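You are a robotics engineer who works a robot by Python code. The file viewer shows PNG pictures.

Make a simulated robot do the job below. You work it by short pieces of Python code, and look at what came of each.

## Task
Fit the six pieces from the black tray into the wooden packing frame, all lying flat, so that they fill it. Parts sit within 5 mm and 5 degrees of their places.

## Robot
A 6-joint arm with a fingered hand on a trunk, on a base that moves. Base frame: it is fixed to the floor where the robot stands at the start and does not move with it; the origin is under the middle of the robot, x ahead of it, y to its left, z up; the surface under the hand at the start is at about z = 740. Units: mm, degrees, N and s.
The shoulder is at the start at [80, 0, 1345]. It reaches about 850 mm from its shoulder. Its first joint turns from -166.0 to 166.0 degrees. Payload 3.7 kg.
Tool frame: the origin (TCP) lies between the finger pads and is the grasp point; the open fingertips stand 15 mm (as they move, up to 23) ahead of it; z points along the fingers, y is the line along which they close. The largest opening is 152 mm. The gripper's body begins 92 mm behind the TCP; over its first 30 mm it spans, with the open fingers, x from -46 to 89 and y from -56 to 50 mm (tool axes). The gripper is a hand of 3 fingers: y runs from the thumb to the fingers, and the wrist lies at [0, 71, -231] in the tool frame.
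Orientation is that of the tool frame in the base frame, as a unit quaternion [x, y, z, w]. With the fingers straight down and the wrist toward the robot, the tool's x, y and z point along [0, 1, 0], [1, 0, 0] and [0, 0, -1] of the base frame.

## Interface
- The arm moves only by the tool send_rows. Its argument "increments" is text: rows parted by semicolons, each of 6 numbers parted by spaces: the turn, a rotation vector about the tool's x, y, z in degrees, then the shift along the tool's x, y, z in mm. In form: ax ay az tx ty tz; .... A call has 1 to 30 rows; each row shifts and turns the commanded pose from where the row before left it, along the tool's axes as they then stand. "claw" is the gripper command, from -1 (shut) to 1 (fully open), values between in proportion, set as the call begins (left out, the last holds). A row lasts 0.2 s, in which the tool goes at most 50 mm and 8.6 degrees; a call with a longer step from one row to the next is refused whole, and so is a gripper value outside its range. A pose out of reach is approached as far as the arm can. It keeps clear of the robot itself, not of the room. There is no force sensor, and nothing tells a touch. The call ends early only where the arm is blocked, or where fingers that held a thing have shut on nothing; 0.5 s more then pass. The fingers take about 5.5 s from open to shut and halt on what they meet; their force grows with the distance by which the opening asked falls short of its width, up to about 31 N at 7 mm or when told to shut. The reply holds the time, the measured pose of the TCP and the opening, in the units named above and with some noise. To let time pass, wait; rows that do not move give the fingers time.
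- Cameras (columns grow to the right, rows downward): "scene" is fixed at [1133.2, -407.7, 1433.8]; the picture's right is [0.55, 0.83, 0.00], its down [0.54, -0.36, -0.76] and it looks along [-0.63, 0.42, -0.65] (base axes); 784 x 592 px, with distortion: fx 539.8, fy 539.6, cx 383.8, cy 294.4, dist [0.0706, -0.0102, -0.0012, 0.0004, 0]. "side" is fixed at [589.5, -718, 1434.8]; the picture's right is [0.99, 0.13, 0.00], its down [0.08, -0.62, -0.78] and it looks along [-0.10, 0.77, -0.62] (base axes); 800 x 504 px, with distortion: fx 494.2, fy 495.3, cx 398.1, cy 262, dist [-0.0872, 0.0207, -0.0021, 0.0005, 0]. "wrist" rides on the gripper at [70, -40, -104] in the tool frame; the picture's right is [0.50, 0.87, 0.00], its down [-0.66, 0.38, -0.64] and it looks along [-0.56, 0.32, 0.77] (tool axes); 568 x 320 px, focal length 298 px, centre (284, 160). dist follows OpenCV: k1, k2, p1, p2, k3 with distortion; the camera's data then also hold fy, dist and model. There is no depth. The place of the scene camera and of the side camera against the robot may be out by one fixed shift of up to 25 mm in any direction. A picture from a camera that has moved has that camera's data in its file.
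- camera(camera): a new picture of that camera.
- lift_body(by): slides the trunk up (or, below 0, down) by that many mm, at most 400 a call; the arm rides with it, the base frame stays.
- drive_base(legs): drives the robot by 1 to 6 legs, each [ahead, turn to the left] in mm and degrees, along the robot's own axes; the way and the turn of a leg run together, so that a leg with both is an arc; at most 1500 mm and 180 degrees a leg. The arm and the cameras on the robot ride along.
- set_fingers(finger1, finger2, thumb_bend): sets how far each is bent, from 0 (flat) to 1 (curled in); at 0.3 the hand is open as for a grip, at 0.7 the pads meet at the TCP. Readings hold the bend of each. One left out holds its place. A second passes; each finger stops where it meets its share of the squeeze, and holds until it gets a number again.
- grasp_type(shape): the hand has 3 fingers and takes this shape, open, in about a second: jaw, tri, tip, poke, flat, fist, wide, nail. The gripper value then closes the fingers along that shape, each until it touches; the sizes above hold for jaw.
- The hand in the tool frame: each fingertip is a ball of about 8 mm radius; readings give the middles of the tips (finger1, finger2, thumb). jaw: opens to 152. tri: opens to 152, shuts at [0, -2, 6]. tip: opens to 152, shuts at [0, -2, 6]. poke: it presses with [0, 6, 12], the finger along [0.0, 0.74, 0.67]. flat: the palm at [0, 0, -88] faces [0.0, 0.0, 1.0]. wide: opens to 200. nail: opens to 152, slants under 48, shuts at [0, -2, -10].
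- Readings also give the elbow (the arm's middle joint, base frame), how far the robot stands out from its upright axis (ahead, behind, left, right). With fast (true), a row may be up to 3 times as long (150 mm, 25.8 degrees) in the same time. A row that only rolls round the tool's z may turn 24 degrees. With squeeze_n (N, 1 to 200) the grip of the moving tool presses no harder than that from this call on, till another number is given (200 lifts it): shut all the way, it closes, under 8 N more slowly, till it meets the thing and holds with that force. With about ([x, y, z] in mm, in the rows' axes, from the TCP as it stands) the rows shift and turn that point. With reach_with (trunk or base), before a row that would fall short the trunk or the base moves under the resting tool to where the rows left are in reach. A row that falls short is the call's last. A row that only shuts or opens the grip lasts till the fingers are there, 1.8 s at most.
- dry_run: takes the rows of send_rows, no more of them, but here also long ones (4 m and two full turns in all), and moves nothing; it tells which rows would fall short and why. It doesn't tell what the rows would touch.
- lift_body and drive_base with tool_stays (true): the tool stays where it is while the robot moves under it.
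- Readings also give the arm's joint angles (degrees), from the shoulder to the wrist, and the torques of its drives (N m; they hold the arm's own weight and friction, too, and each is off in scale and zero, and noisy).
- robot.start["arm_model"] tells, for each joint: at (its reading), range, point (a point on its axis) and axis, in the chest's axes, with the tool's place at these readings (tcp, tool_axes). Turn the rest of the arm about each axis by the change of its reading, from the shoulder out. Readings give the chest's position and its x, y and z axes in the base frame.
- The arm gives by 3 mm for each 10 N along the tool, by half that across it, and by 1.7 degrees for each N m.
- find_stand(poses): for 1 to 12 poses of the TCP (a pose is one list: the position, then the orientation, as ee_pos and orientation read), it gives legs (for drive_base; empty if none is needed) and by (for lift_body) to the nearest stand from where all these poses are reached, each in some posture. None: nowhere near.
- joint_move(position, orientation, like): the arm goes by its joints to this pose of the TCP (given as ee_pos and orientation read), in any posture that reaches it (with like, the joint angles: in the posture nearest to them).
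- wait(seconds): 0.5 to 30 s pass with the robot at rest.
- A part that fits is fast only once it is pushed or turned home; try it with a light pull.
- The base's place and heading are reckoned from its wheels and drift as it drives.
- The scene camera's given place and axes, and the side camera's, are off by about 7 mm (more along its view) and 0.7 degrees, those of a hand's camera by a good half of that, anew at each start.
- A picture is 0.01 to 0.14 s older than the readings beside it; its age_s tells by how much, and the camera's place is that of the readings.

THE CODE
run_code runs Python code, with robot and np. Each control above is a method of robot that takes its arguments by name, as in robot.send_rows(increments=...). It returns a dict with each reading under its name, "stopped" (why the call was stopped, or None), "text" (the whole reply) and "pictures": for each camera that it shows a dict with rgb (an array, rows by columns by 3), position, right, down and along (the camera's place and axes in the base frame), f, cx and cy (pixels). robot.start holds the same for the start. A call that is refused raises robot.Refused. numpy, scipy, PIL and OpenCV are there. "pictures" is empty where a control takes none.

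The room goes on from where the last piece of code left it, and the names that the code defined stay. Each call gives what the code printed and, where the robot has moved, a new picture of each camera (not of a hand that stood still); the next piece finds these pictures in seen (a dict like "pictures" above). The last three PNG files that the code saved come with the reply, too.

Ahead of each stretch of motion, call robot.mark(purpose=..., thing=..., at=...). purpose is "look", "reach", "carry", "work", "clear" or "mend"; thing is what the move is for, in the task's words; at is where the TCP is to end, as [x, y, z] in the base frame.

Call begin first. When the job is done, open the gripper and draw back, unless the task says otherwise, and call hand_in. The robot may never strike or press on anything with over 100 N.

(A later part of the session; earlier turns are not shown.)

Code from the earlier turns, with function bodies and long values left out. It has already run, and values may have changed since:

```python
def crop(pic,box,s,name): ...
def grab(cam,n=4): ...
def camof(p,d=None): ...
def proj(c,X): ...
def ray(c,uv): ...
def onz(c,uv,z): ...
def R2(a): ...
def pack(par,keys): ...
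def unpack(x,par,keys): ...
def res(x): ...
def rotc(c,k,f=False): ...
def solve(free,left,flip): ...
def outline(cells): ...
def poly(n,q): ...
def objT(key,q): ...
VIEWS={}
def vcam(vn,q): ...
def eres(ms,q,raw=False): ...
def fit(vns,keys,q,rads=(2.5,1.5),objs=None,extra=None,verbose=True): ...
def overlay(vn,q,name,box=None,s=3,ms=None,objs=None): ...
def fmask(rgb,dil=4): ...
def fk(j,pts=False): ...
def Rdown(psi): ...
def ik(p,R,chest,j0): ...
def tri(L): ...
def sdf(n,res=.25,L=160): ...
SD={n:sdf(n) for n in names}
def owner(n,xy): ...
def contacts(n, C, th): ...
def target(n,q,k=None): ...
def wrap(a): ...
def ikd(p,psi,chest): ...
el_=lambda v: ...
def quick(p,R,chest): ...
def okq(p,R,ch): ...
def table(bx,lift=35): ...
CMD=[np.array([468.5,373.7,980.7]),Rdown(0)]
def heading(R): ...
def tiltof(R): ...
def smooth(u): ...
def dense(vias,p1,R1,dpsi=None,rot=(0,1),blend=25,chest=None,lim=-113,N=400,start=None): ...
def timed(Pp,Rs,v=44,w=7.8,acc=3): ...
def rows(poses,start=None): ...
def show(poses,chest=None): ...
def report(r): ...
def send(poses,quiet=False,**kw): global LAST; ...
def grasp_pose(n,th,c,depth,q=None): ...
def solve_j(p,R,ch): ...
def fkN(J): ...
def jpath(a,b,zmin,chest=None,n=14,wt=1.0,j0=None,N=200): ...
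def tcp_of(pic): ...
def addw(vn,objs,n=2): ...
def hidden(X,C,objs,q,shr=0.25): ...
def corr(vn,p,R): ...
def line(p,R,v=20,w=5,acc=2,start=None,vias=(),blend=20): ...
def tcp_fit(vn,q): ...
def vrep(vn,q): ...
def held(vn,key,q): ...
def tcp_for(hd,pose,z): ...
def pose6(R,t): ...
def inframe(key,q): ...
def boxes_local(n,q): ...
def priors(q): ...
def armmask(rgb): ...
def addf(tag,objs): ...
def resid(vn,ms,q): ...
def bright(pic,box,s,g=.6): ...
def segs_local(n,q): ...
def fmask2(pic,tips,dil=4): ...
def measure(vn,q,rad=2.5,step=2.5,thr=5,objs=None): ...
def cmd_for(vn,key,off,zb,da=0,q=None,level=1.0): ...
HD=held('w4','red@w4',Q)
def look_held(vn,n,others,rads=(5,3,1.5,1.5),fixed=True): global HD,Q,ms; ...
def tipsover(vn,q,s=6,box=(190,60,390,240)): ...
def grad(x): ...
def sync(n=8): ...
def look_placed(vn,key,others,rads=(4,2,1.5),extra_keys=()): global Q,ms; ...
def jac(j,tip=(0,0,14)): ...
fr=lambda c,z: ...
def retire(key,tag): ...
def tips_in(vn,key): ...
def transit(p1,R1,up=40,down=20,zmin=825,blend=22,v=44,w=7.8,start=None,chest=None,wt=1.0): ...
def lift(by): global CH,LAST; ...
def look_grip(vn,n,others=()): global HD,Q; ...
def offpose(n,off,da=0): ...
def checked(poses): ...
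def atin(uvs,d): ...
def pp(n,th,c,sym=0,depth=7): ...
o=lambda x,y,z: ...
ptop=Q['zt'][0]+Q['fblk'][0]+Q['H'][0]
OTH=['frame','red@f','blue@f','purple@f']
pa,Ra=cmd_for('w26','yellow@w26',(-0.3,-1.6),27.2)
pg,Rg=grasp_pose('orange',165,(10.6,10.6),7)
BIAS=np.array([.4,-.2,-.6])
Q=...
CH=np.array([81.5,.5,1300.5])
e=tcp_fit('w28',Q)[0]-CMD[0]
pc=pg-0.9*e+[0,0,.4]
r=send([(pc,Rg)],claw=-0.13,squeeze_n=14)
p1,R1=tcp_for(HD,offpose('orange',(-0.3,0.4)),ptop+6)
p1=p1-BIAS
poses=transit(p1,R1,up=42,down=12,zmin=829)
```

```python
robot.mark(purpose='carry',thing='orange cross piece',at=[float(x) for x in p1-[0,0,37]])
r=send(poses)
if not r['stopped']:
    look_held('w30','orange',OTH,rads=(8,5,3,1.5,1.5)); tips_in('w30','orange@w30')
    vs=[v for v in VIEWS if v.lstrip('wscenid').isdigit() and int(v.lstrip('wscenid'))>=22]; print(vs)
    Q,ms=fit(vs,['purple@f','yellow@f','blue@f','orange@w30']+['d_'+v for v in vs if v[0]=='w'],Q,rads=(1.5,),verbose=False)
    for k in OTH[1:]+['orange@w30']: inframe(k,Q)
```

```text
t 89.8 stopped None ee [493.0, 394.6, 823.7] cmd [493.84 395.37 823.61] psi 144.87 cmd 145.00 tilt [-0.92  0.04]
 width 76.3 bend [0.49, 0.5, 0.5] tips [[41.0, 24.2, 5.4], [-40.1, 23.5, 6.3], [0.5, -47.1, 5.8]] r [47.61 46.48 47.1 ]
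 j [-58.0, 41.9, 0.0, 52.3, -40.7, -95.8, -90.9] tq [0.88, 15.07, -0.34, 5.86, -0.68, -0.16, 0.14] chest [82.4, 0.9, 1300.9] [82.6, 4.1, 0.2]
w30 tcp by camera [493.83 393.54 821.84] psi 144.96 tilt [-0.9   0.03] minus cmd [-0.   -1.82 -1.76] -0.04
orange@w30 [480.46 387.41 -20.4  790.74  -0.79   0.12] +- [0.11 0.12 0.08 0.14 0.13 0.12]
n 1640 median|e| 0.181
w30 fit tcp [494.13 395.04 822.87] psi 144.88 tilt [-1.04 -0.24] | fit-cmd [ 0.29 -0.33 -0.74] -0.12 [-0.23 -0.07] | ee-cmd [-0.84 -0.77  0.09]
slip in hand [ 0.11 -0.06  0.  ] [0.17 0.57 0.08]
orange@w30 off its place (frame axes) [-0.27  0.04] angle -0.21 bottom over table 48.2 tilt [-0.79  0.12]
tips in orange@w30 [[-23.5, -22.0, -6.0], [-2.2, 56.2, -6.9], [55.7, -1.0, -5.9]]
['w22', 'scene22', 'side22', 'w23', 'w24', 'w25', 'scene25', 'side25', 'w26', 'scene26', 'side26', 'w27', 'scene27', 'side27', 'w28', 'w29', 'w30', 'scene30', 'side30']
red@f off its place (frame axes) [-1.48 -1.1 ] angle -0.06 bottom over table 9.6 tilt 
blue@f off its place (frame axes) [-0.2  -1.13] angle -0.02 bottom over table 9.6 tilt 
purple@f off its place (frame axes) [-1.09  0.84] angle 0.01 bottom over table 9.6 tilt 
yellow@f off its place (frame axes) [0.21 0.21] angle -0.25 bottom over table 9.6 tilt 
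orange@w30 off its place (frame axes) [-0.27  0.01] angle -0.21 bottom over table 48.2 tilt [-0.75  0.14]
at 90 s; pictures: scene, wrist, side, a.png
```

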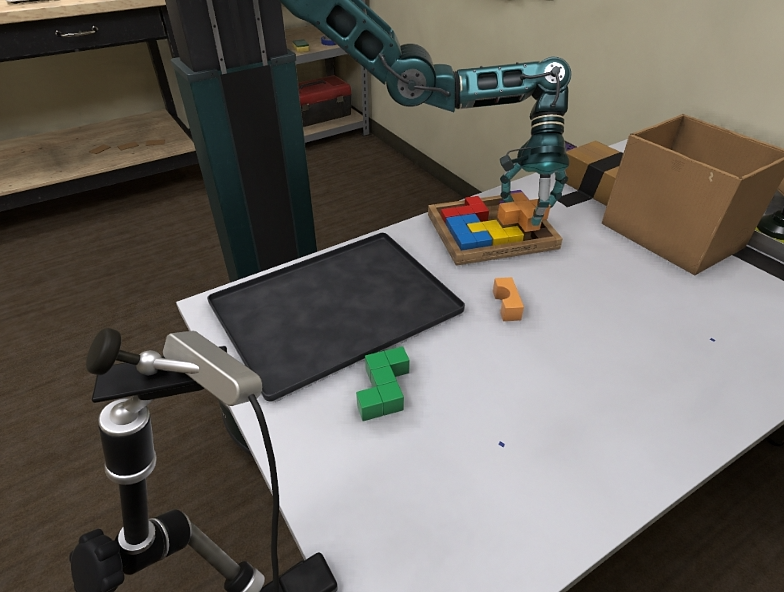

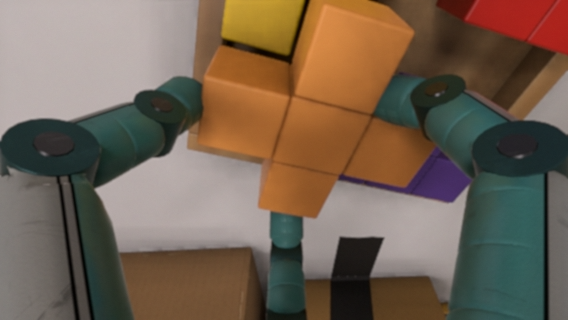

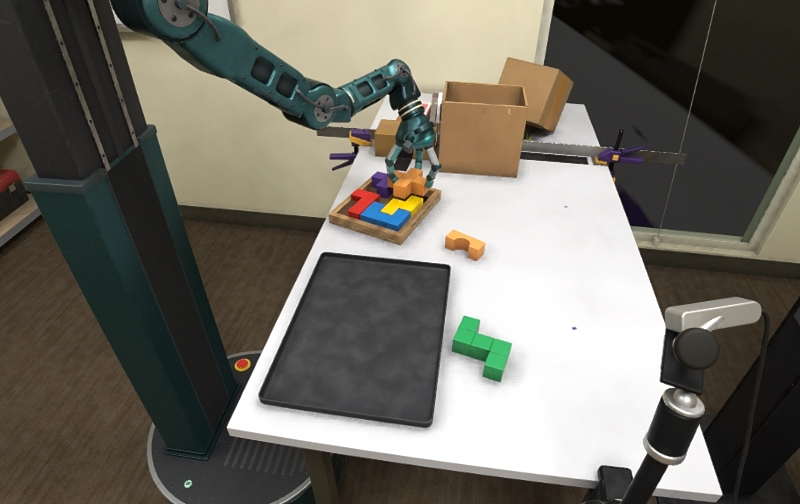

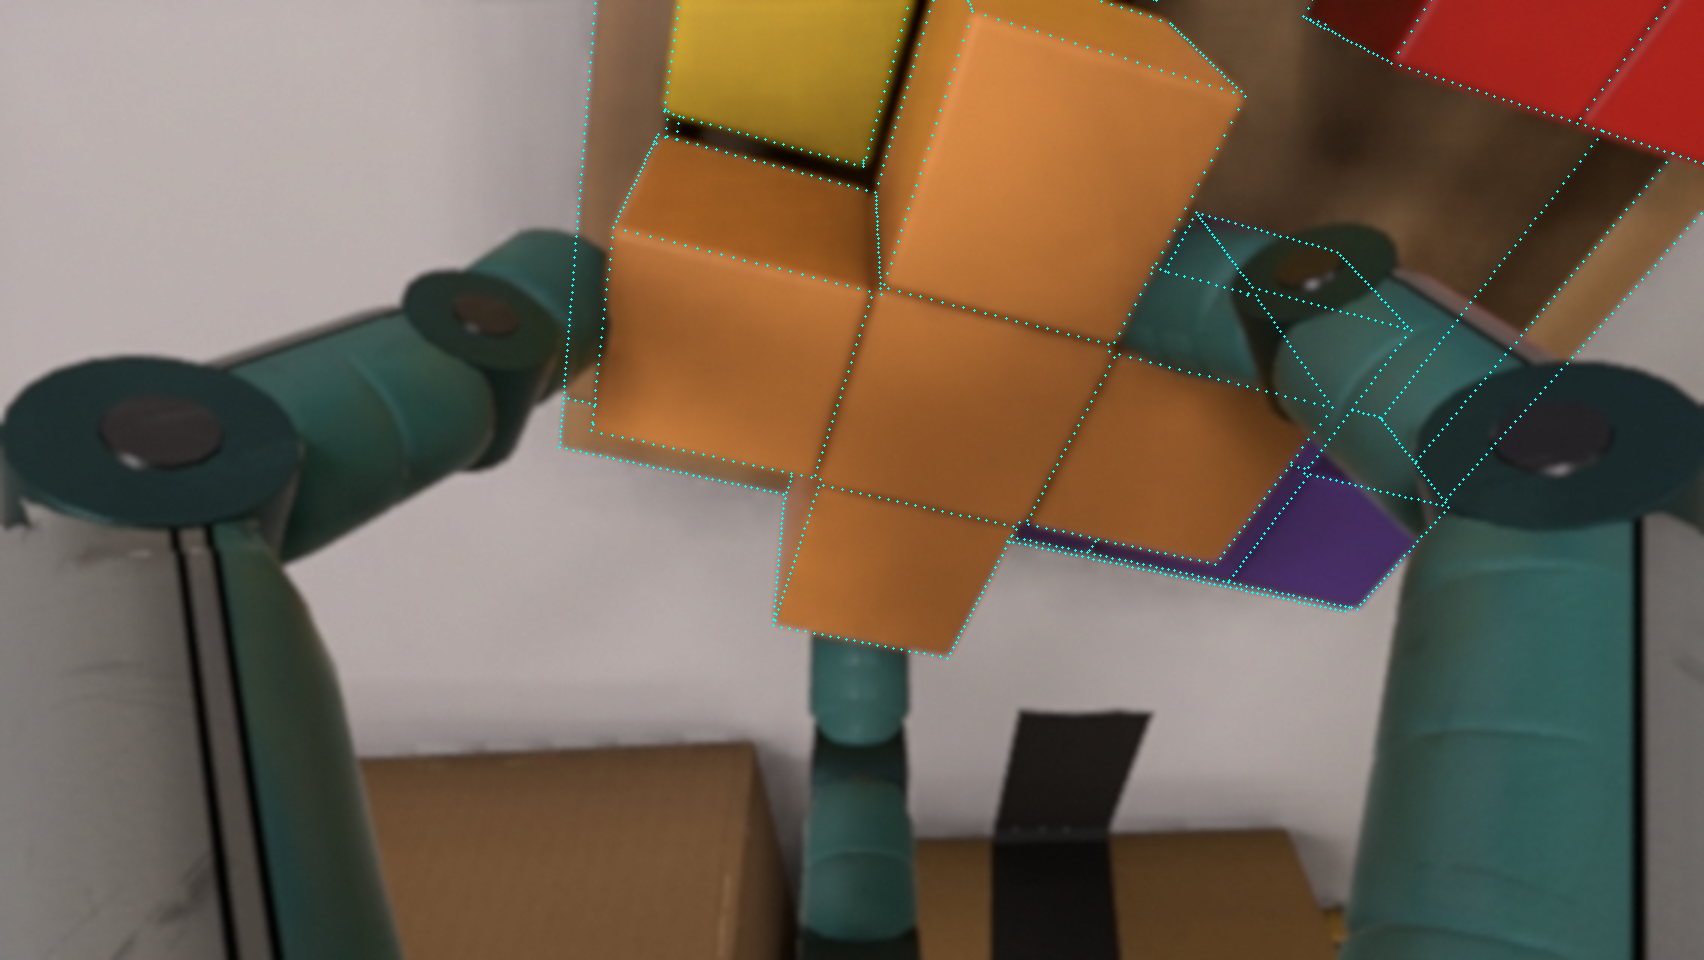

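```python
pa,Ra=cmd_for('w30','orange@w30',(-0.5,0.3),45.5); pb,Rb=cmd_for('w30','orange@w30',(-0.5,-0.2),30)
r=send([(pa,Ra)]+line(pb,Rb,v=5,start=(pa,Ra)))
if not r['stopped']:
    look_held('w31','orange',OTH); tips_in('w31','orange@w31')
```

```text
t 91.5 stopped None ee [492.5, 395.2, 807.2] cmd [493.45 394.87 805.56] psi 145.54 cmd 145.20 tilt [-0.3  -0.42]
 width 76.8 bend [0.49, 0.5, 0.5] tips [[41.0, 24.2, 5.4], [-40.1, 23.5, 6.3], [0.5, -47.1, 5.8]] r [47.61 46.48 47.1 ]
 j [-58.1, 41.1, 0.0, 50.3, -40.5, -92.7, -88.8] tq [0.12, 14.86, -0.96, 5.16, -0.77, -0.25, 0.19] chest [82.4, 0.7, 1300.9] [82.7, 4.1, 0.2]
w31 tcp by camera [492.43 394.55 805.46] psi 145.45 tilt [-0.28 -0.39] minus cmd [-1.02 -0.32 -0.1 ] 0.25
orange@w31 [479.91 387.65 -19.76 773.74   0.21  -0.25] +- [0.08 0.11 0.07 0.12 0.13 0.12]
n 1642 median|e| 0.176
w31 fit tcp [493.34 395.07 805.81] psi 145.46 tilt [-0.54 -0.63] | fit-cmd [-0.11  0.2   0.26] 0.26 [-0.47 -0.32] | ee-cmd [-0.95  0.33  1.64]
slip in hand [-0.02  0.07 -0.21] [-0.29 -0.4  -0.04]
orange@w31 off its place (frame axes) [-0.87  0.07] angle 0.43 bottom over table 31.2 tilt [ 0.21 -0.25]
tips in orange@w31 [[-23.6, -21.8, -6.1], [-2.2, 56.4, -7.6], [55.7, -0.9, -5.9]]
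at 91 s; pictures: scene, wrist, side, a.png
```

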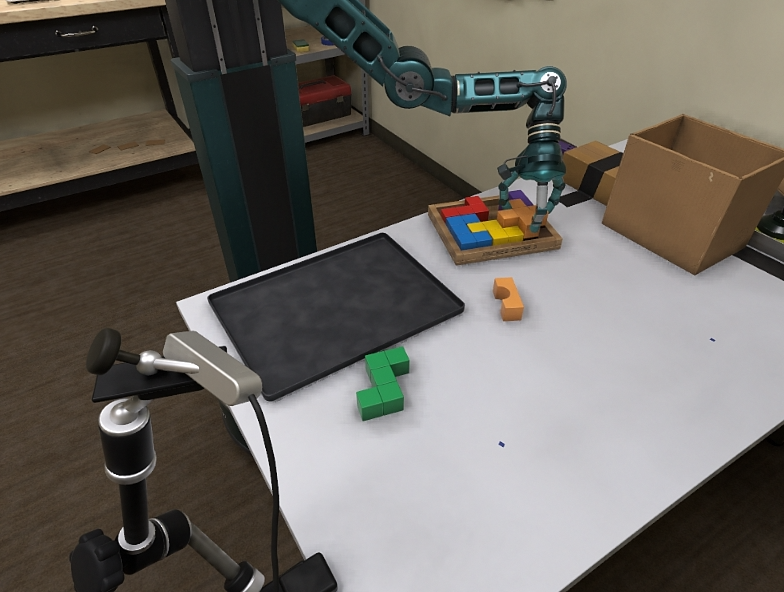

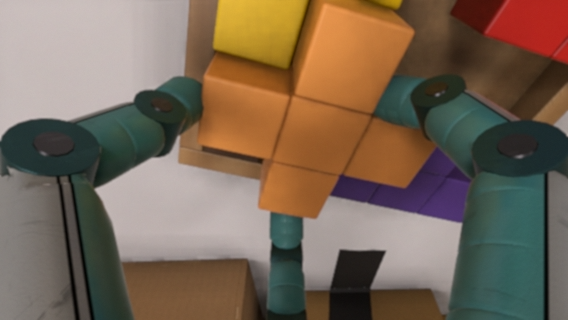

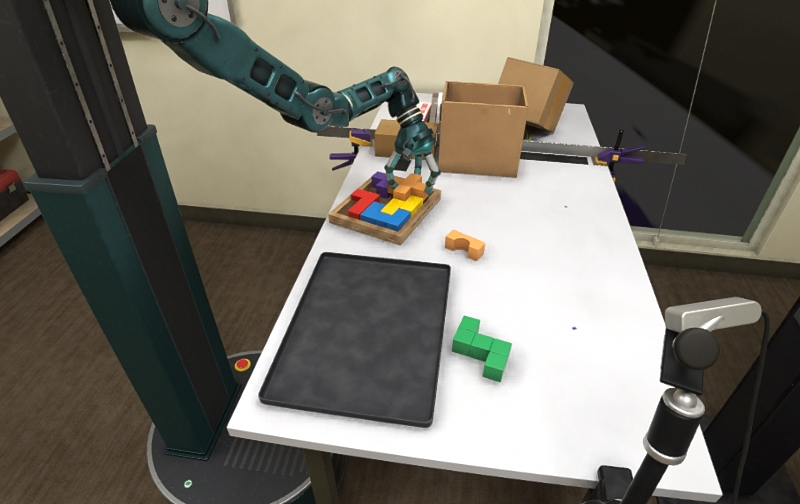

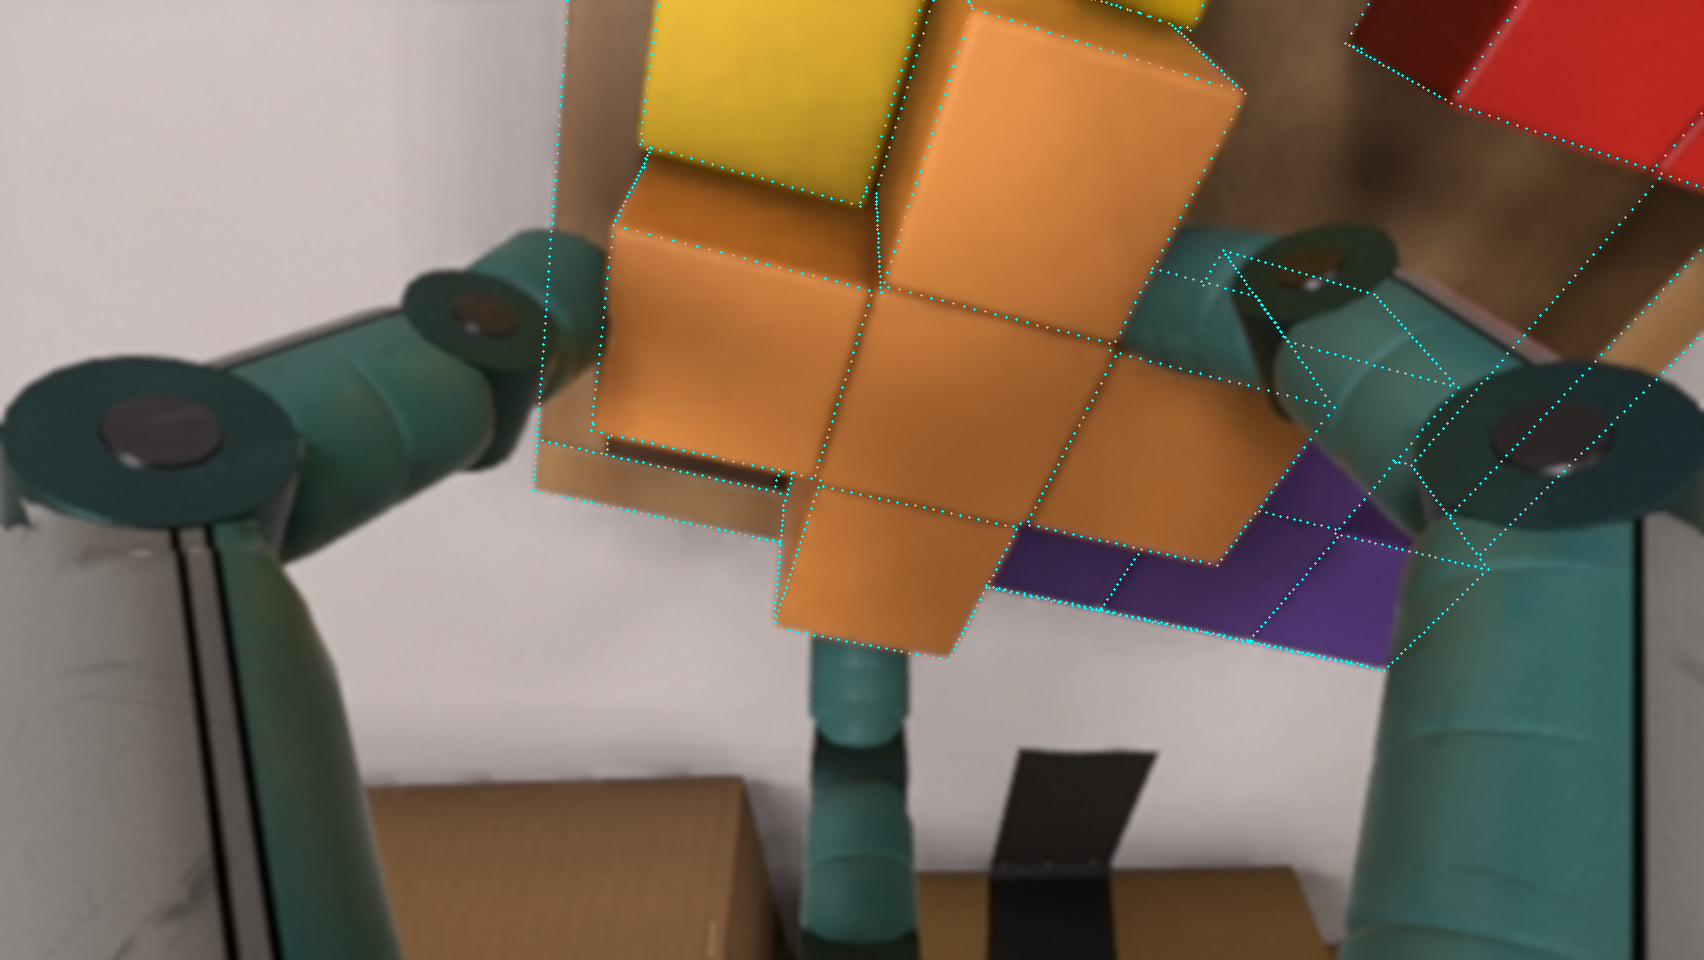

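```python
poses=[cmd_for('w31','orange@w31',o_,z_,da=.1) for o_,z_ in(((-.7,-.15),28.5),((-.6,-.2),24),((-.3,0),19),((.5,.6),14.5),((1,1),12))]
r=send(poses)
if not r['stopped']:
    look_held('w32','orange',OTH); tips_in('w32','orange@w32')
```

```text
t 93.0 stopped None ee [494.4, 394.9, 784.0] cmd [495.71 395.13 786.31] psi 144.92 cmd 144.87 tilt [-0.1  -0.05]
 width 76.8 bend [0.49, 0.5, 0.5] tips [[41.0, 24.2, 5.4], [-40.1, 23.5, 6.3], [0.5, -47.1, 5.8]] r [47.61 46.48 47.1 ]
 j [-57.7, 42.6, 0.0, 42.8, -40.0, -88.3, -84.9] tq [-0.05, 15.4, -0.7, 5.86, -0.57, -0.07, 0.25] chest [82.4, 0.7, 1300.9] [82.7, 4.1, 0.2]
w32 tcp by camera [493.89 395.01 784.84] psi 145.03 tilt [-0.05 -0.1 ] minus cmd [-1.82 -0.12 -1.47] 0.15
orange@w32 [481.55 387.63 -20.32 753.06   0.52  -0.1 ] +- [0.08 0.13 0.07 0.12 0.14 0.12]
n 1573 median|e| 0.16
w32 fit tcp [495.15 394.91 784.92] psi 144.92 tilt [-0.06 -0.31] | fit-cmd [-0.56 -0.22 -1.39] 0.05 [ 0.21 -0.25] | ee-cmd [-1.31 -0.23 -2.31]
slip in hand [ 0.17 -0.2  -0.21] [0.22 0.04 0.02]
orange@w32 off its place (frame axes) [0.67 0.62] angle -0.13 bottom over table 10.5 tilt [ 0.52 -0.1 ]
tips in orange@w32 [[-23.6, -21.7, -6.3], [-2.3, 56.6, -7.7], [55.6, -0.7, -6.3]]
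at 93 s; pictures: scene, wrist, side, a.png
```

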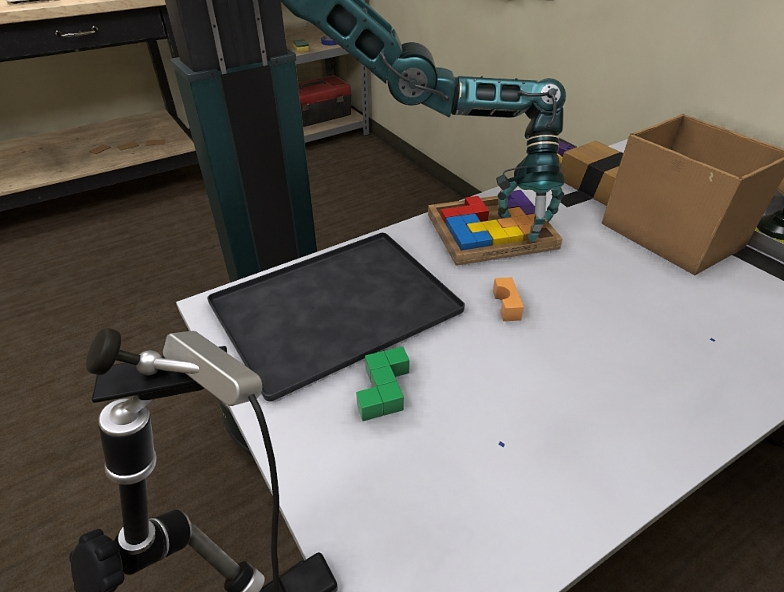

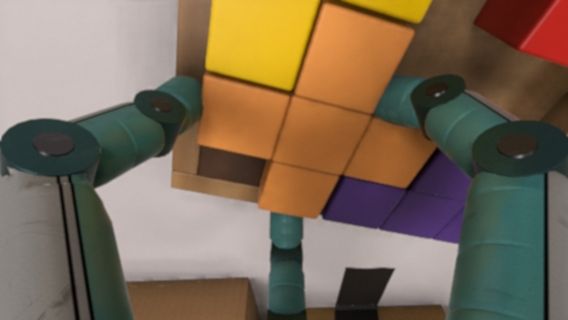

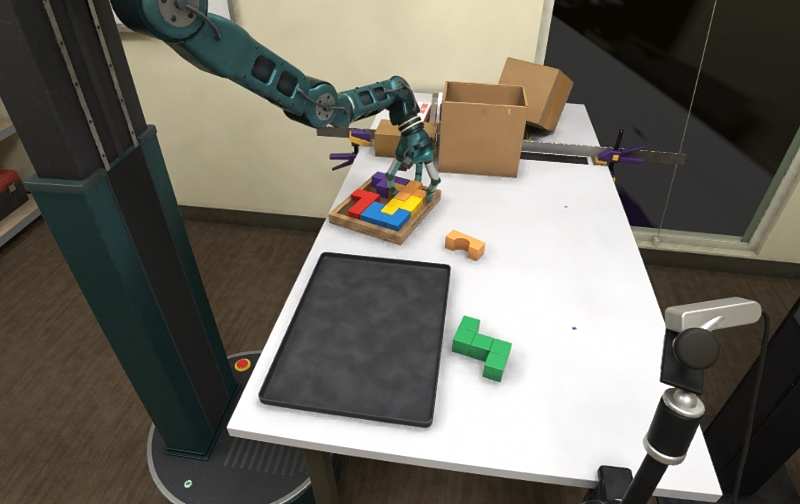

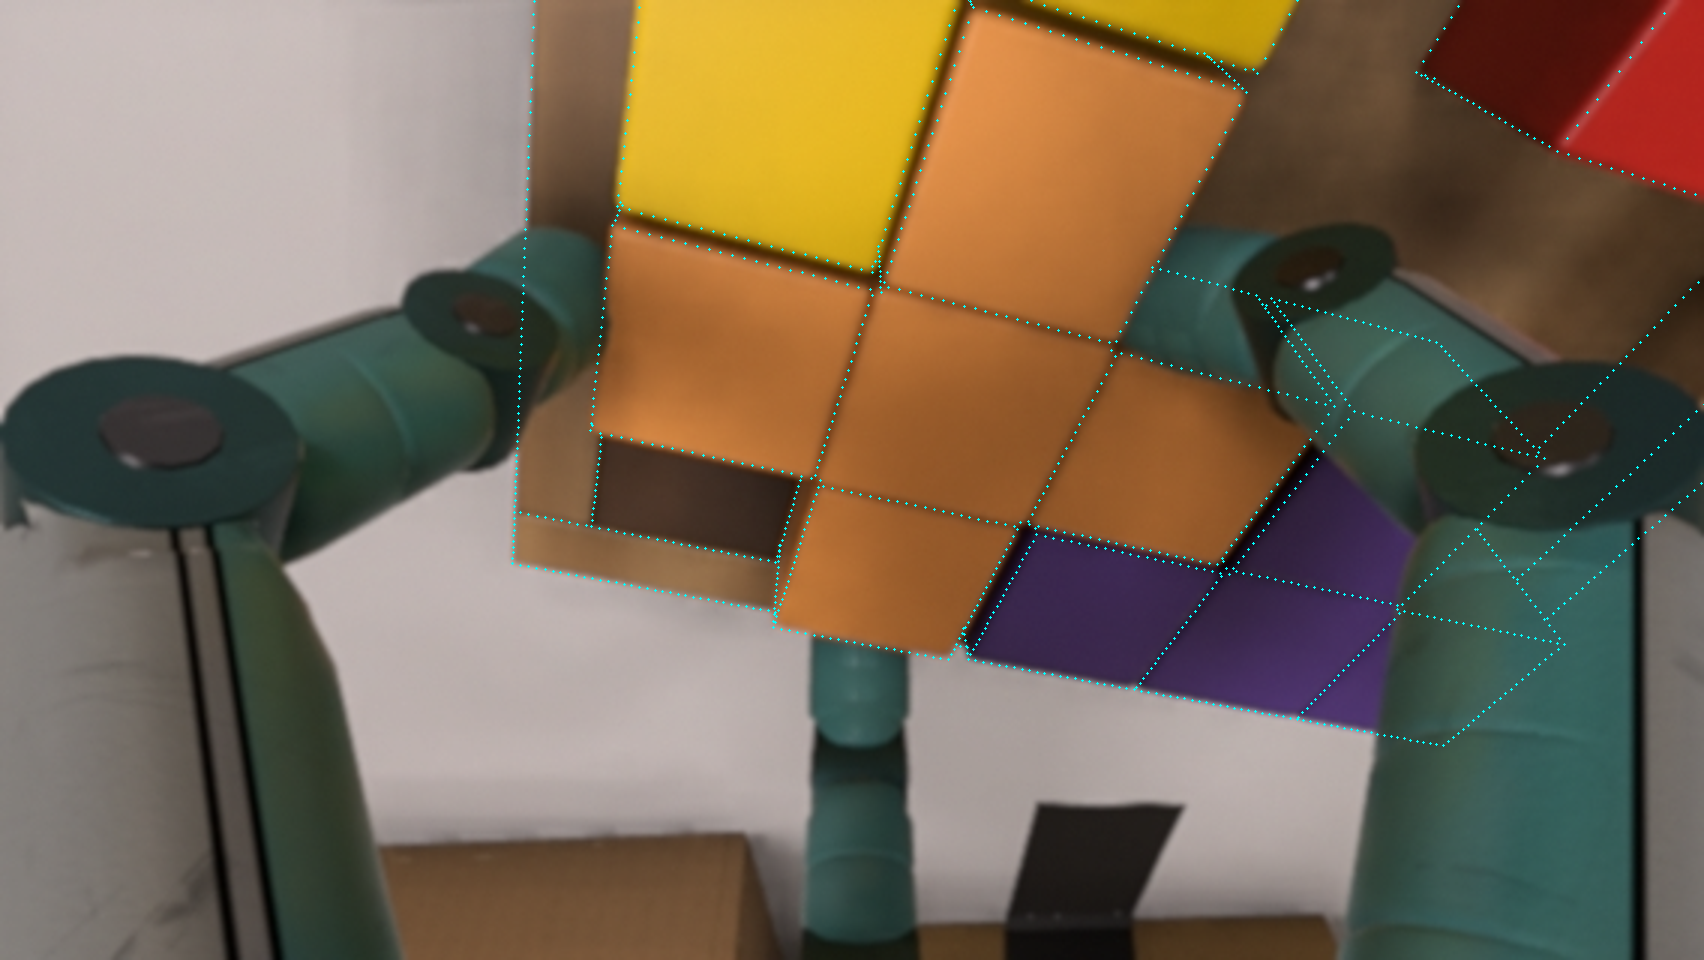

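```python
robot.mark(purpose='clear',thing='orange cross piece',at=[float(x) for x in CMD[0]+[0,0,30]])
r=send([(CMD[0].copy(),CMD[1].copy())],claw=0.24)
Q['orange@f']=target('orange',Q); look_placed('w33','orange@f',OTH); tips_in('w33','orange@f'); OTH.append('orange@f')
pg,Rg=grasp_pose('green',171,(28.2,-1.5),7)
poses=transit(pg+[0,0,28]-BIAS,Rg,up=32,down=4,zmin=813); show(poses[-3:]); checked(poses+line(pg,Rg,start=poses[-1]))
for rr in(42,36,30):
    L_=np.array([28.2,-1.5])+rr*np.array([R2(171+a)@[1,0] for a in(60,-60,180)]); print(rr,SD['green'](L_))
T=target('green',Q)
for z in(800,825,835): print(np.round(quick(np.r_[T[:2]+R2(T[2])@[28.2,-1.5],z],Rdown(T[2]+171),CH)))
```

```text
t 94.1 stopped None ee [494.4, 395.2, 784.0] cmd [495.71 395.13 786.31] psi 144.92 cmd 144.87 tilt [-0.1  -0.05]
 width 93.4 bend [0.45, 0.45, 0.45] tips [[47.8, 27.7, 6.0], [-48.4, 28.4, 5.9], [0.1, -56.0, 6.3]] r [55.25 56.12 56.  ]
 j [-57.7, 42.6, 0.0, 42.7, -40.0, -88.2, -84.8] tq [0.81, 14.68, -0.57, 5.05, -0.66, -0.24, 0.21] chest [82.3, 0.7, 1300.9] [82.7, 4.1, 0.2]
w33 tcp by camera [493.97 395.27 784.88] psi 145.03 tilt [-0.02 -0.1 ] minus cmd [-1.74  0.14 -1.42] 0.16
frame moved [-0.08 -0.21  0.04]
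orange@f [481.41 387.7  -20.24] +- [0.04 0.05 0.07]
n 1631 median|e| 0.183
w33 fit tcp [495.25 395.42 784.48] psi 144.93 tilt [ 0.13 -0.28] | fit-cmd [-0.45  0.29 -1.82] 0.06 [ 0.4  -0.22] | ee-cmd [-1.31  0.07 -2.31]
orange@f off its place (frame axes) [0.52 0.64] angle -0.05 bottom over table 9.6 tilt 
tips in orange@f [[-28.7, -27.1, -6.7], [-4.7, 66.1, -6.1], [64.4, -2.4, -6.5]]
[693. -78. 811.] psi 154 tilt 0.3 [  70.  -63. -158. 1027.   31.   69.]
[695. -95. 807.] psi 155 tilt 0.1 [  65.  -61. -161. 1029.   32.   68.]
[ 695. -103.  803.] psi 155 tilt 0.0 [  62.  -60. -162. 1030.   32.   66.]
every row is in reach
42 [15.98 21.21 18.93]
36 [12.21 15.61 13.01]
30 [ 8.3  10.01  7.08]
[  80. -100.  -96. 1014.   28.   74.]
[  93. -104.  -99. 1016.   28.   78.]
[  97. -105. -101. 1017.   28.   80.]
at 94 s; pictures: scene, wrist, side, a.png
```

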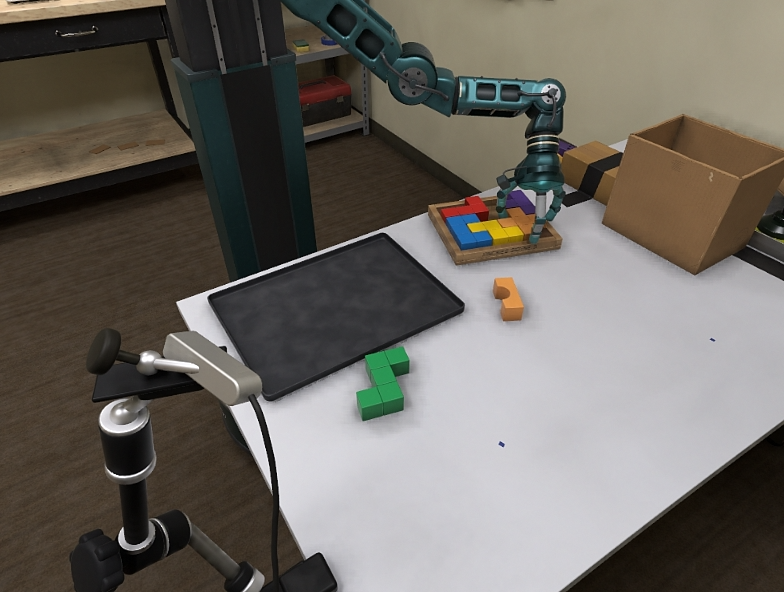

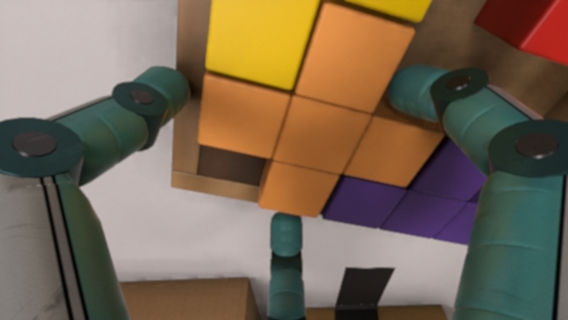

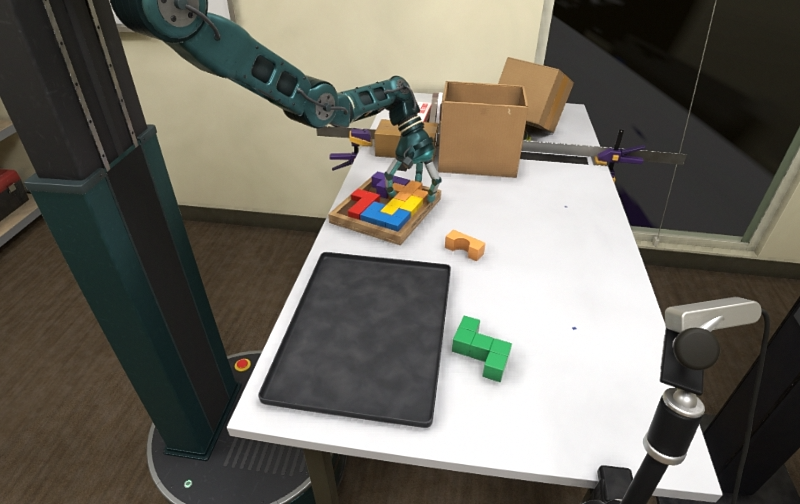

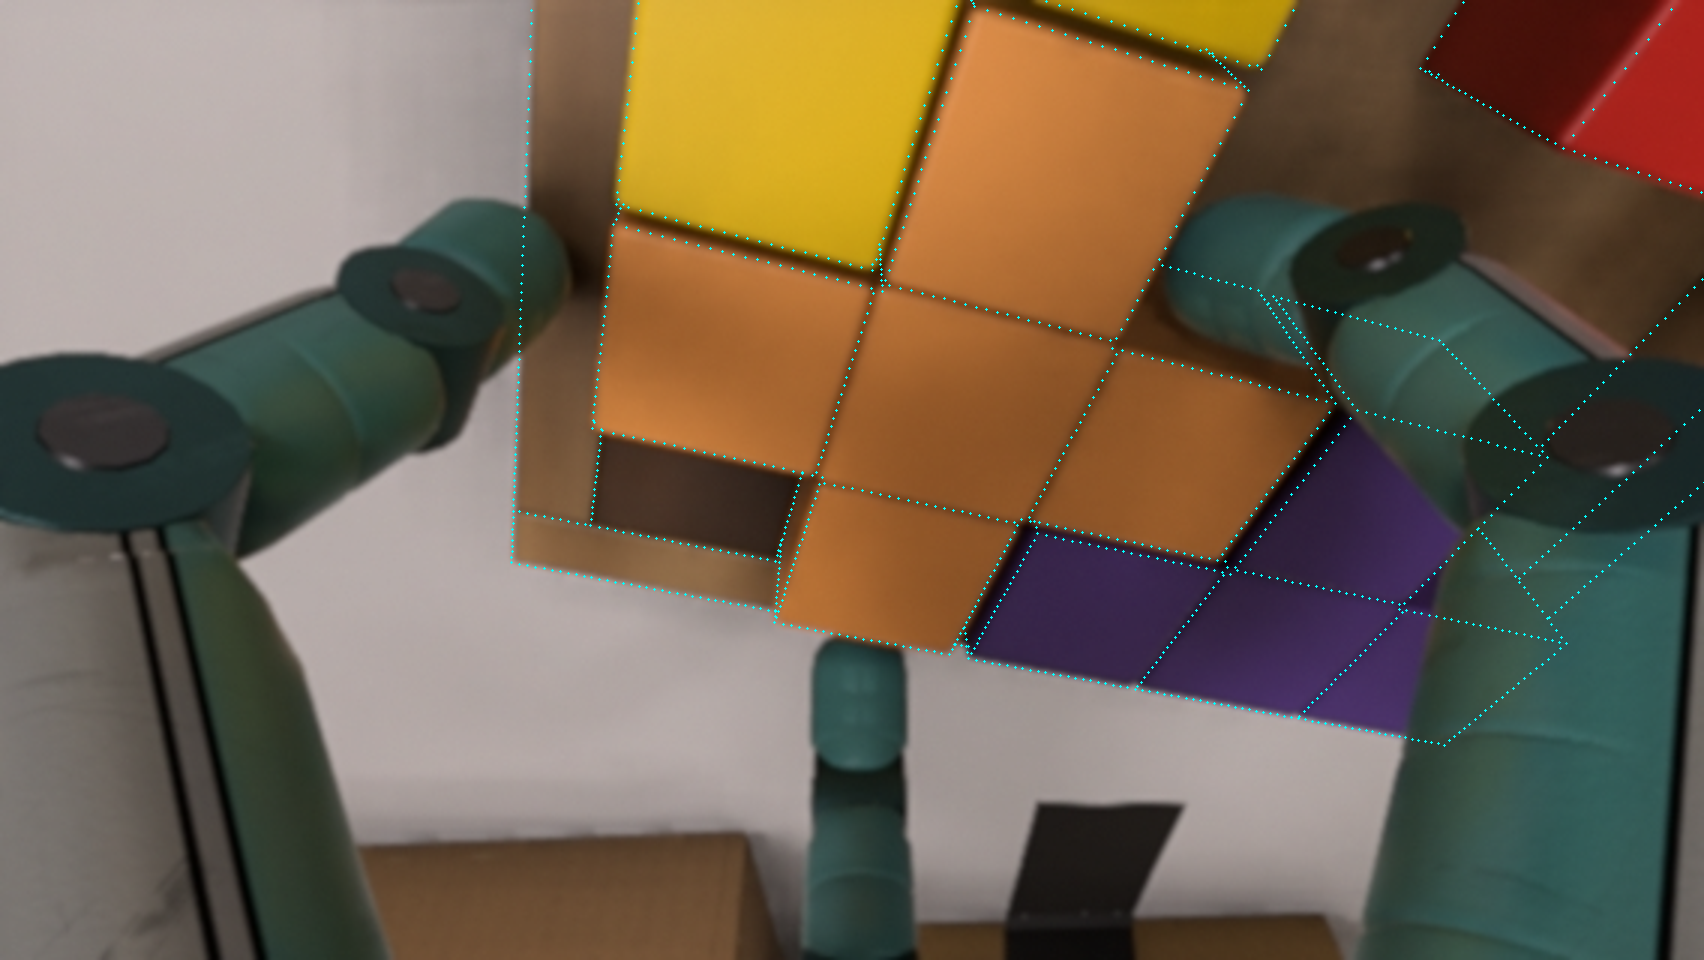

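```python
robot.mark(purpose='reach',thing='green Z piece',at=[float(x) for x in pg])
r=send(poses)
addw('w34',['green']); Q,ms=fit(['w34'],['d_w34'],Q,rads=(8,4,2,1.5)); vrep('w34',Q); tips_in('w34','green'); overlay('w34',Q,'a.png')
```

```text
t 98.0 stopped None ee [696.0, -103.9, 802.7] cmd [ 695.41 -102.63  802.85] psi 154.93 cmd 155.17 tilt [-0.16  0.04]
 width 93.5 bend [0.45, 0.45, 0.45] tips [[47.8, 27.7, 6.0], [-48.4, 28.4, 5.9], [0.1, -56.0, 6.3]] r [55.25 56.12 56.  ]
 j [8.8, 32.3, 0.0, 66.0, -12.3, -60.1, -161.3] tq [-0.08, 14.82, -0.53, 5.53, -0.36, 0.48, 0.22] chest [82.3, 0.4, 1300.9] [82.7, 4.1, 0.2]
w34 tcp by camera [ 695.25 -103.5   801.99] psi 154.93 tilt [-0.23  0.07] minus cmd [-0.16 -0.87 -0.85] -0.24
n 457 median|e| 0.325
w34 fit tcp [ 695.52 -101.73  802.17] psi 154.91 tilt [-0.02  0.11] | fit-cmd [ 0.11  0.9  -0.68] -0.27 [-0.02  0.11] | ee-cmd [ 0.59 -1.27 -0.15]
tips in green [[-7.4, -43.2, 21.0], [7.4, 51.8, 21.0], [82.9, -9.6, 20.5]]
at 98 s; pictures: scene, wrist, side, a.png
```

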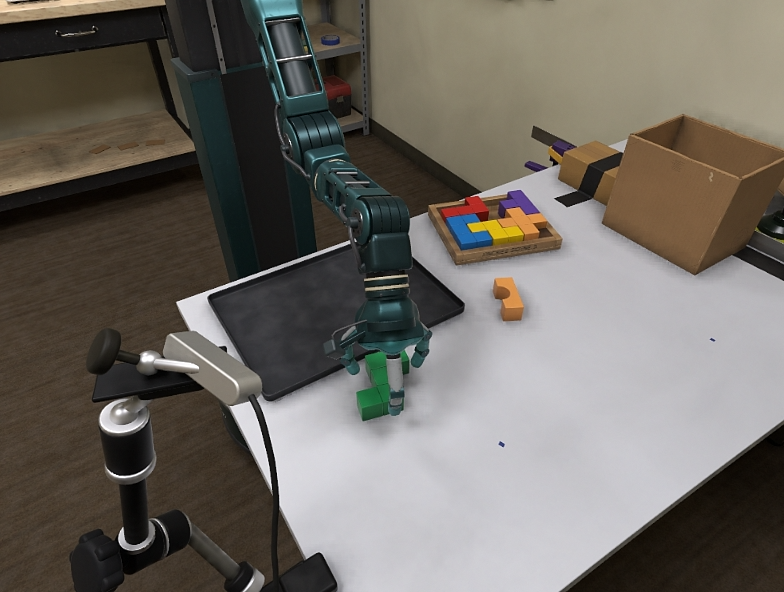

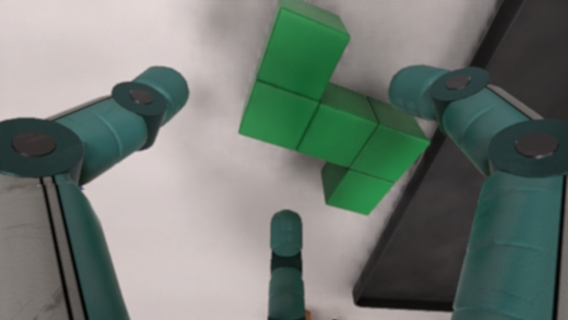

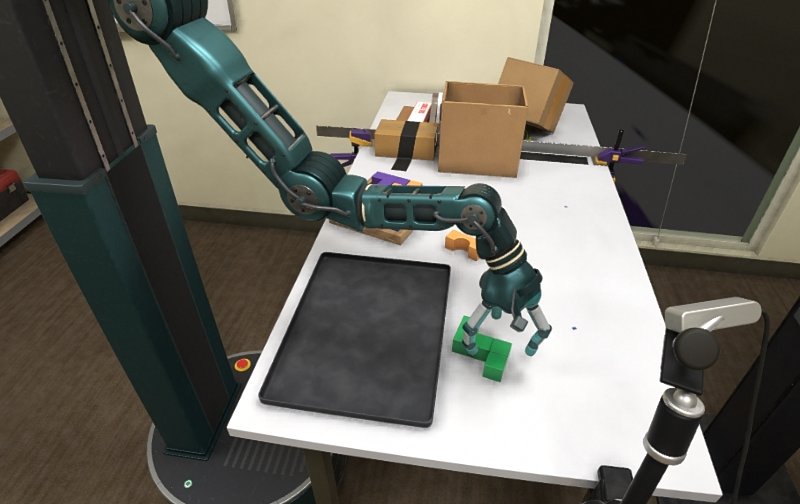

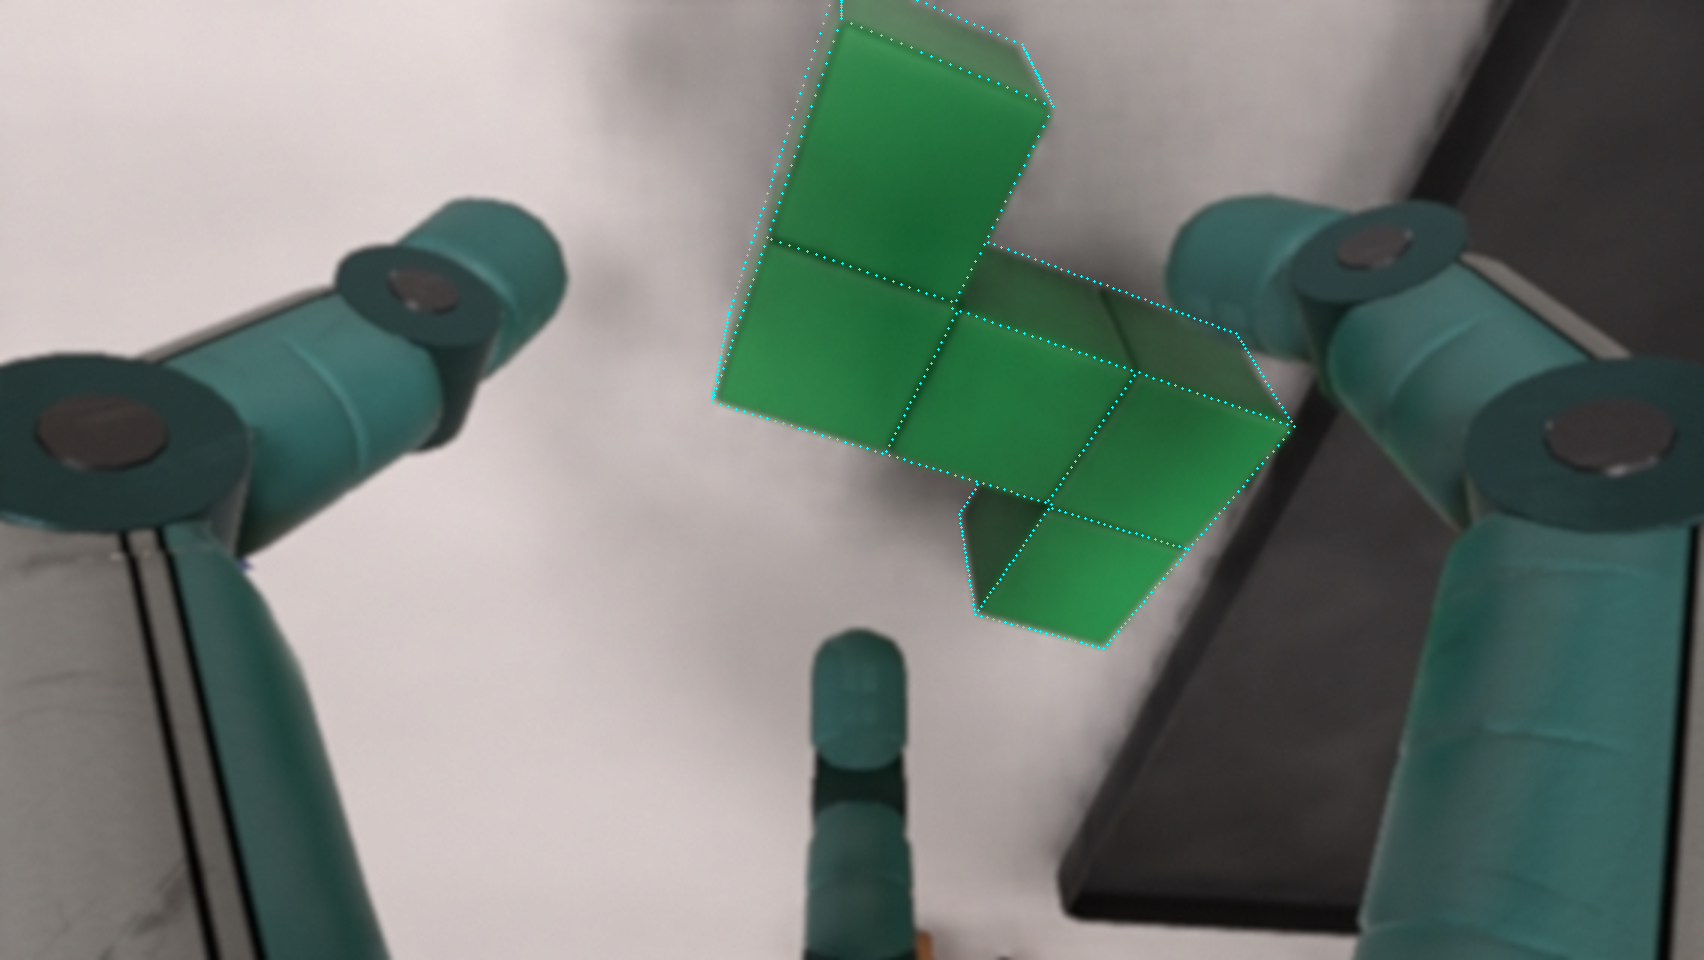

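```python
e=tcp_fit('w34',Q)[0]-CMD[0]; pc=pg-0.8*e+[0,0,.3]
send(line(pc,Rg,v=14),claw=-0.18,quiet=True)
r=send([(pc,Rg)],claw=-0.63,squeeze_n=15)
look_grip('w35','green')
p1,R1=tcp_for(HD,offpose('green',(-1.2,-0.2)),ptop+8); p1=p1-BIAS; print(p1,heading(R1),np.degrees(tiltof(R1)))
poses=transit(p1,R1,up=42,down=10,zmin=830); checked(poses)
```

```text
t 100.0 stopped None ee [695.1, -104.7, 773.6] cmd [ 695.72 -103.56  775.09] psi 154.84 cmd 155.17 tilt [-0.16  0.04]
 width 40.4 bend [0.6, 0.61, 0.59] tips [[24.6, 14.3, 4.8], [-22.8, 13.2, 4.2], [0.2, -27.7, 4.7]] r [28.45 26.35 27.7 ]
 j [8.9, 32.4, 0.0, 59.6, -13.1, -53.9, -159.8] tq [0.32, 14.07, -0.78, 5.93, -0.31, 0.54, 0.11] chest [82.6, 0.4, 1300.9] [82.7, 4.1, 0.2]
w35 tcp by camera [ 694.79 -104.94  773.4 ] psi 154.91 tilt [-0.36  0.06] minus cmd [-0.93 -1.39 -1.68] -0.26
green@w35 [667.55 -96.51 -13.56 742.3    0.12  -0.25] +- [1.15 1.09 0.26 1.   0.28 0.28]
n 370 median|e| 0.208
w35 fit tcp [ 694.8  -104.94  773.4 ] psi 154.91 tilt [-0.36  0.05] | fit-cmd [-0.93 -1.39 -1.68] -0.26 [-0.36  0.05] | ee-cmd [-0.62 -1.14 -1.49]
moved by the grip [-1.54 -2.81  2.27 -0.27  0.12 -0.25]
tips in green@w35 [[9.6, -23.0, -6.2], [20.2, 23.2, -6.1], [55.7, -7.5, -6.4]]
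[429.75 367.79 824.47] 148.28695170630172 [-0.45  0.36 -0.  ]
every row is in reach
at 100 s; pictures: scene, wrist, side, a.png
```

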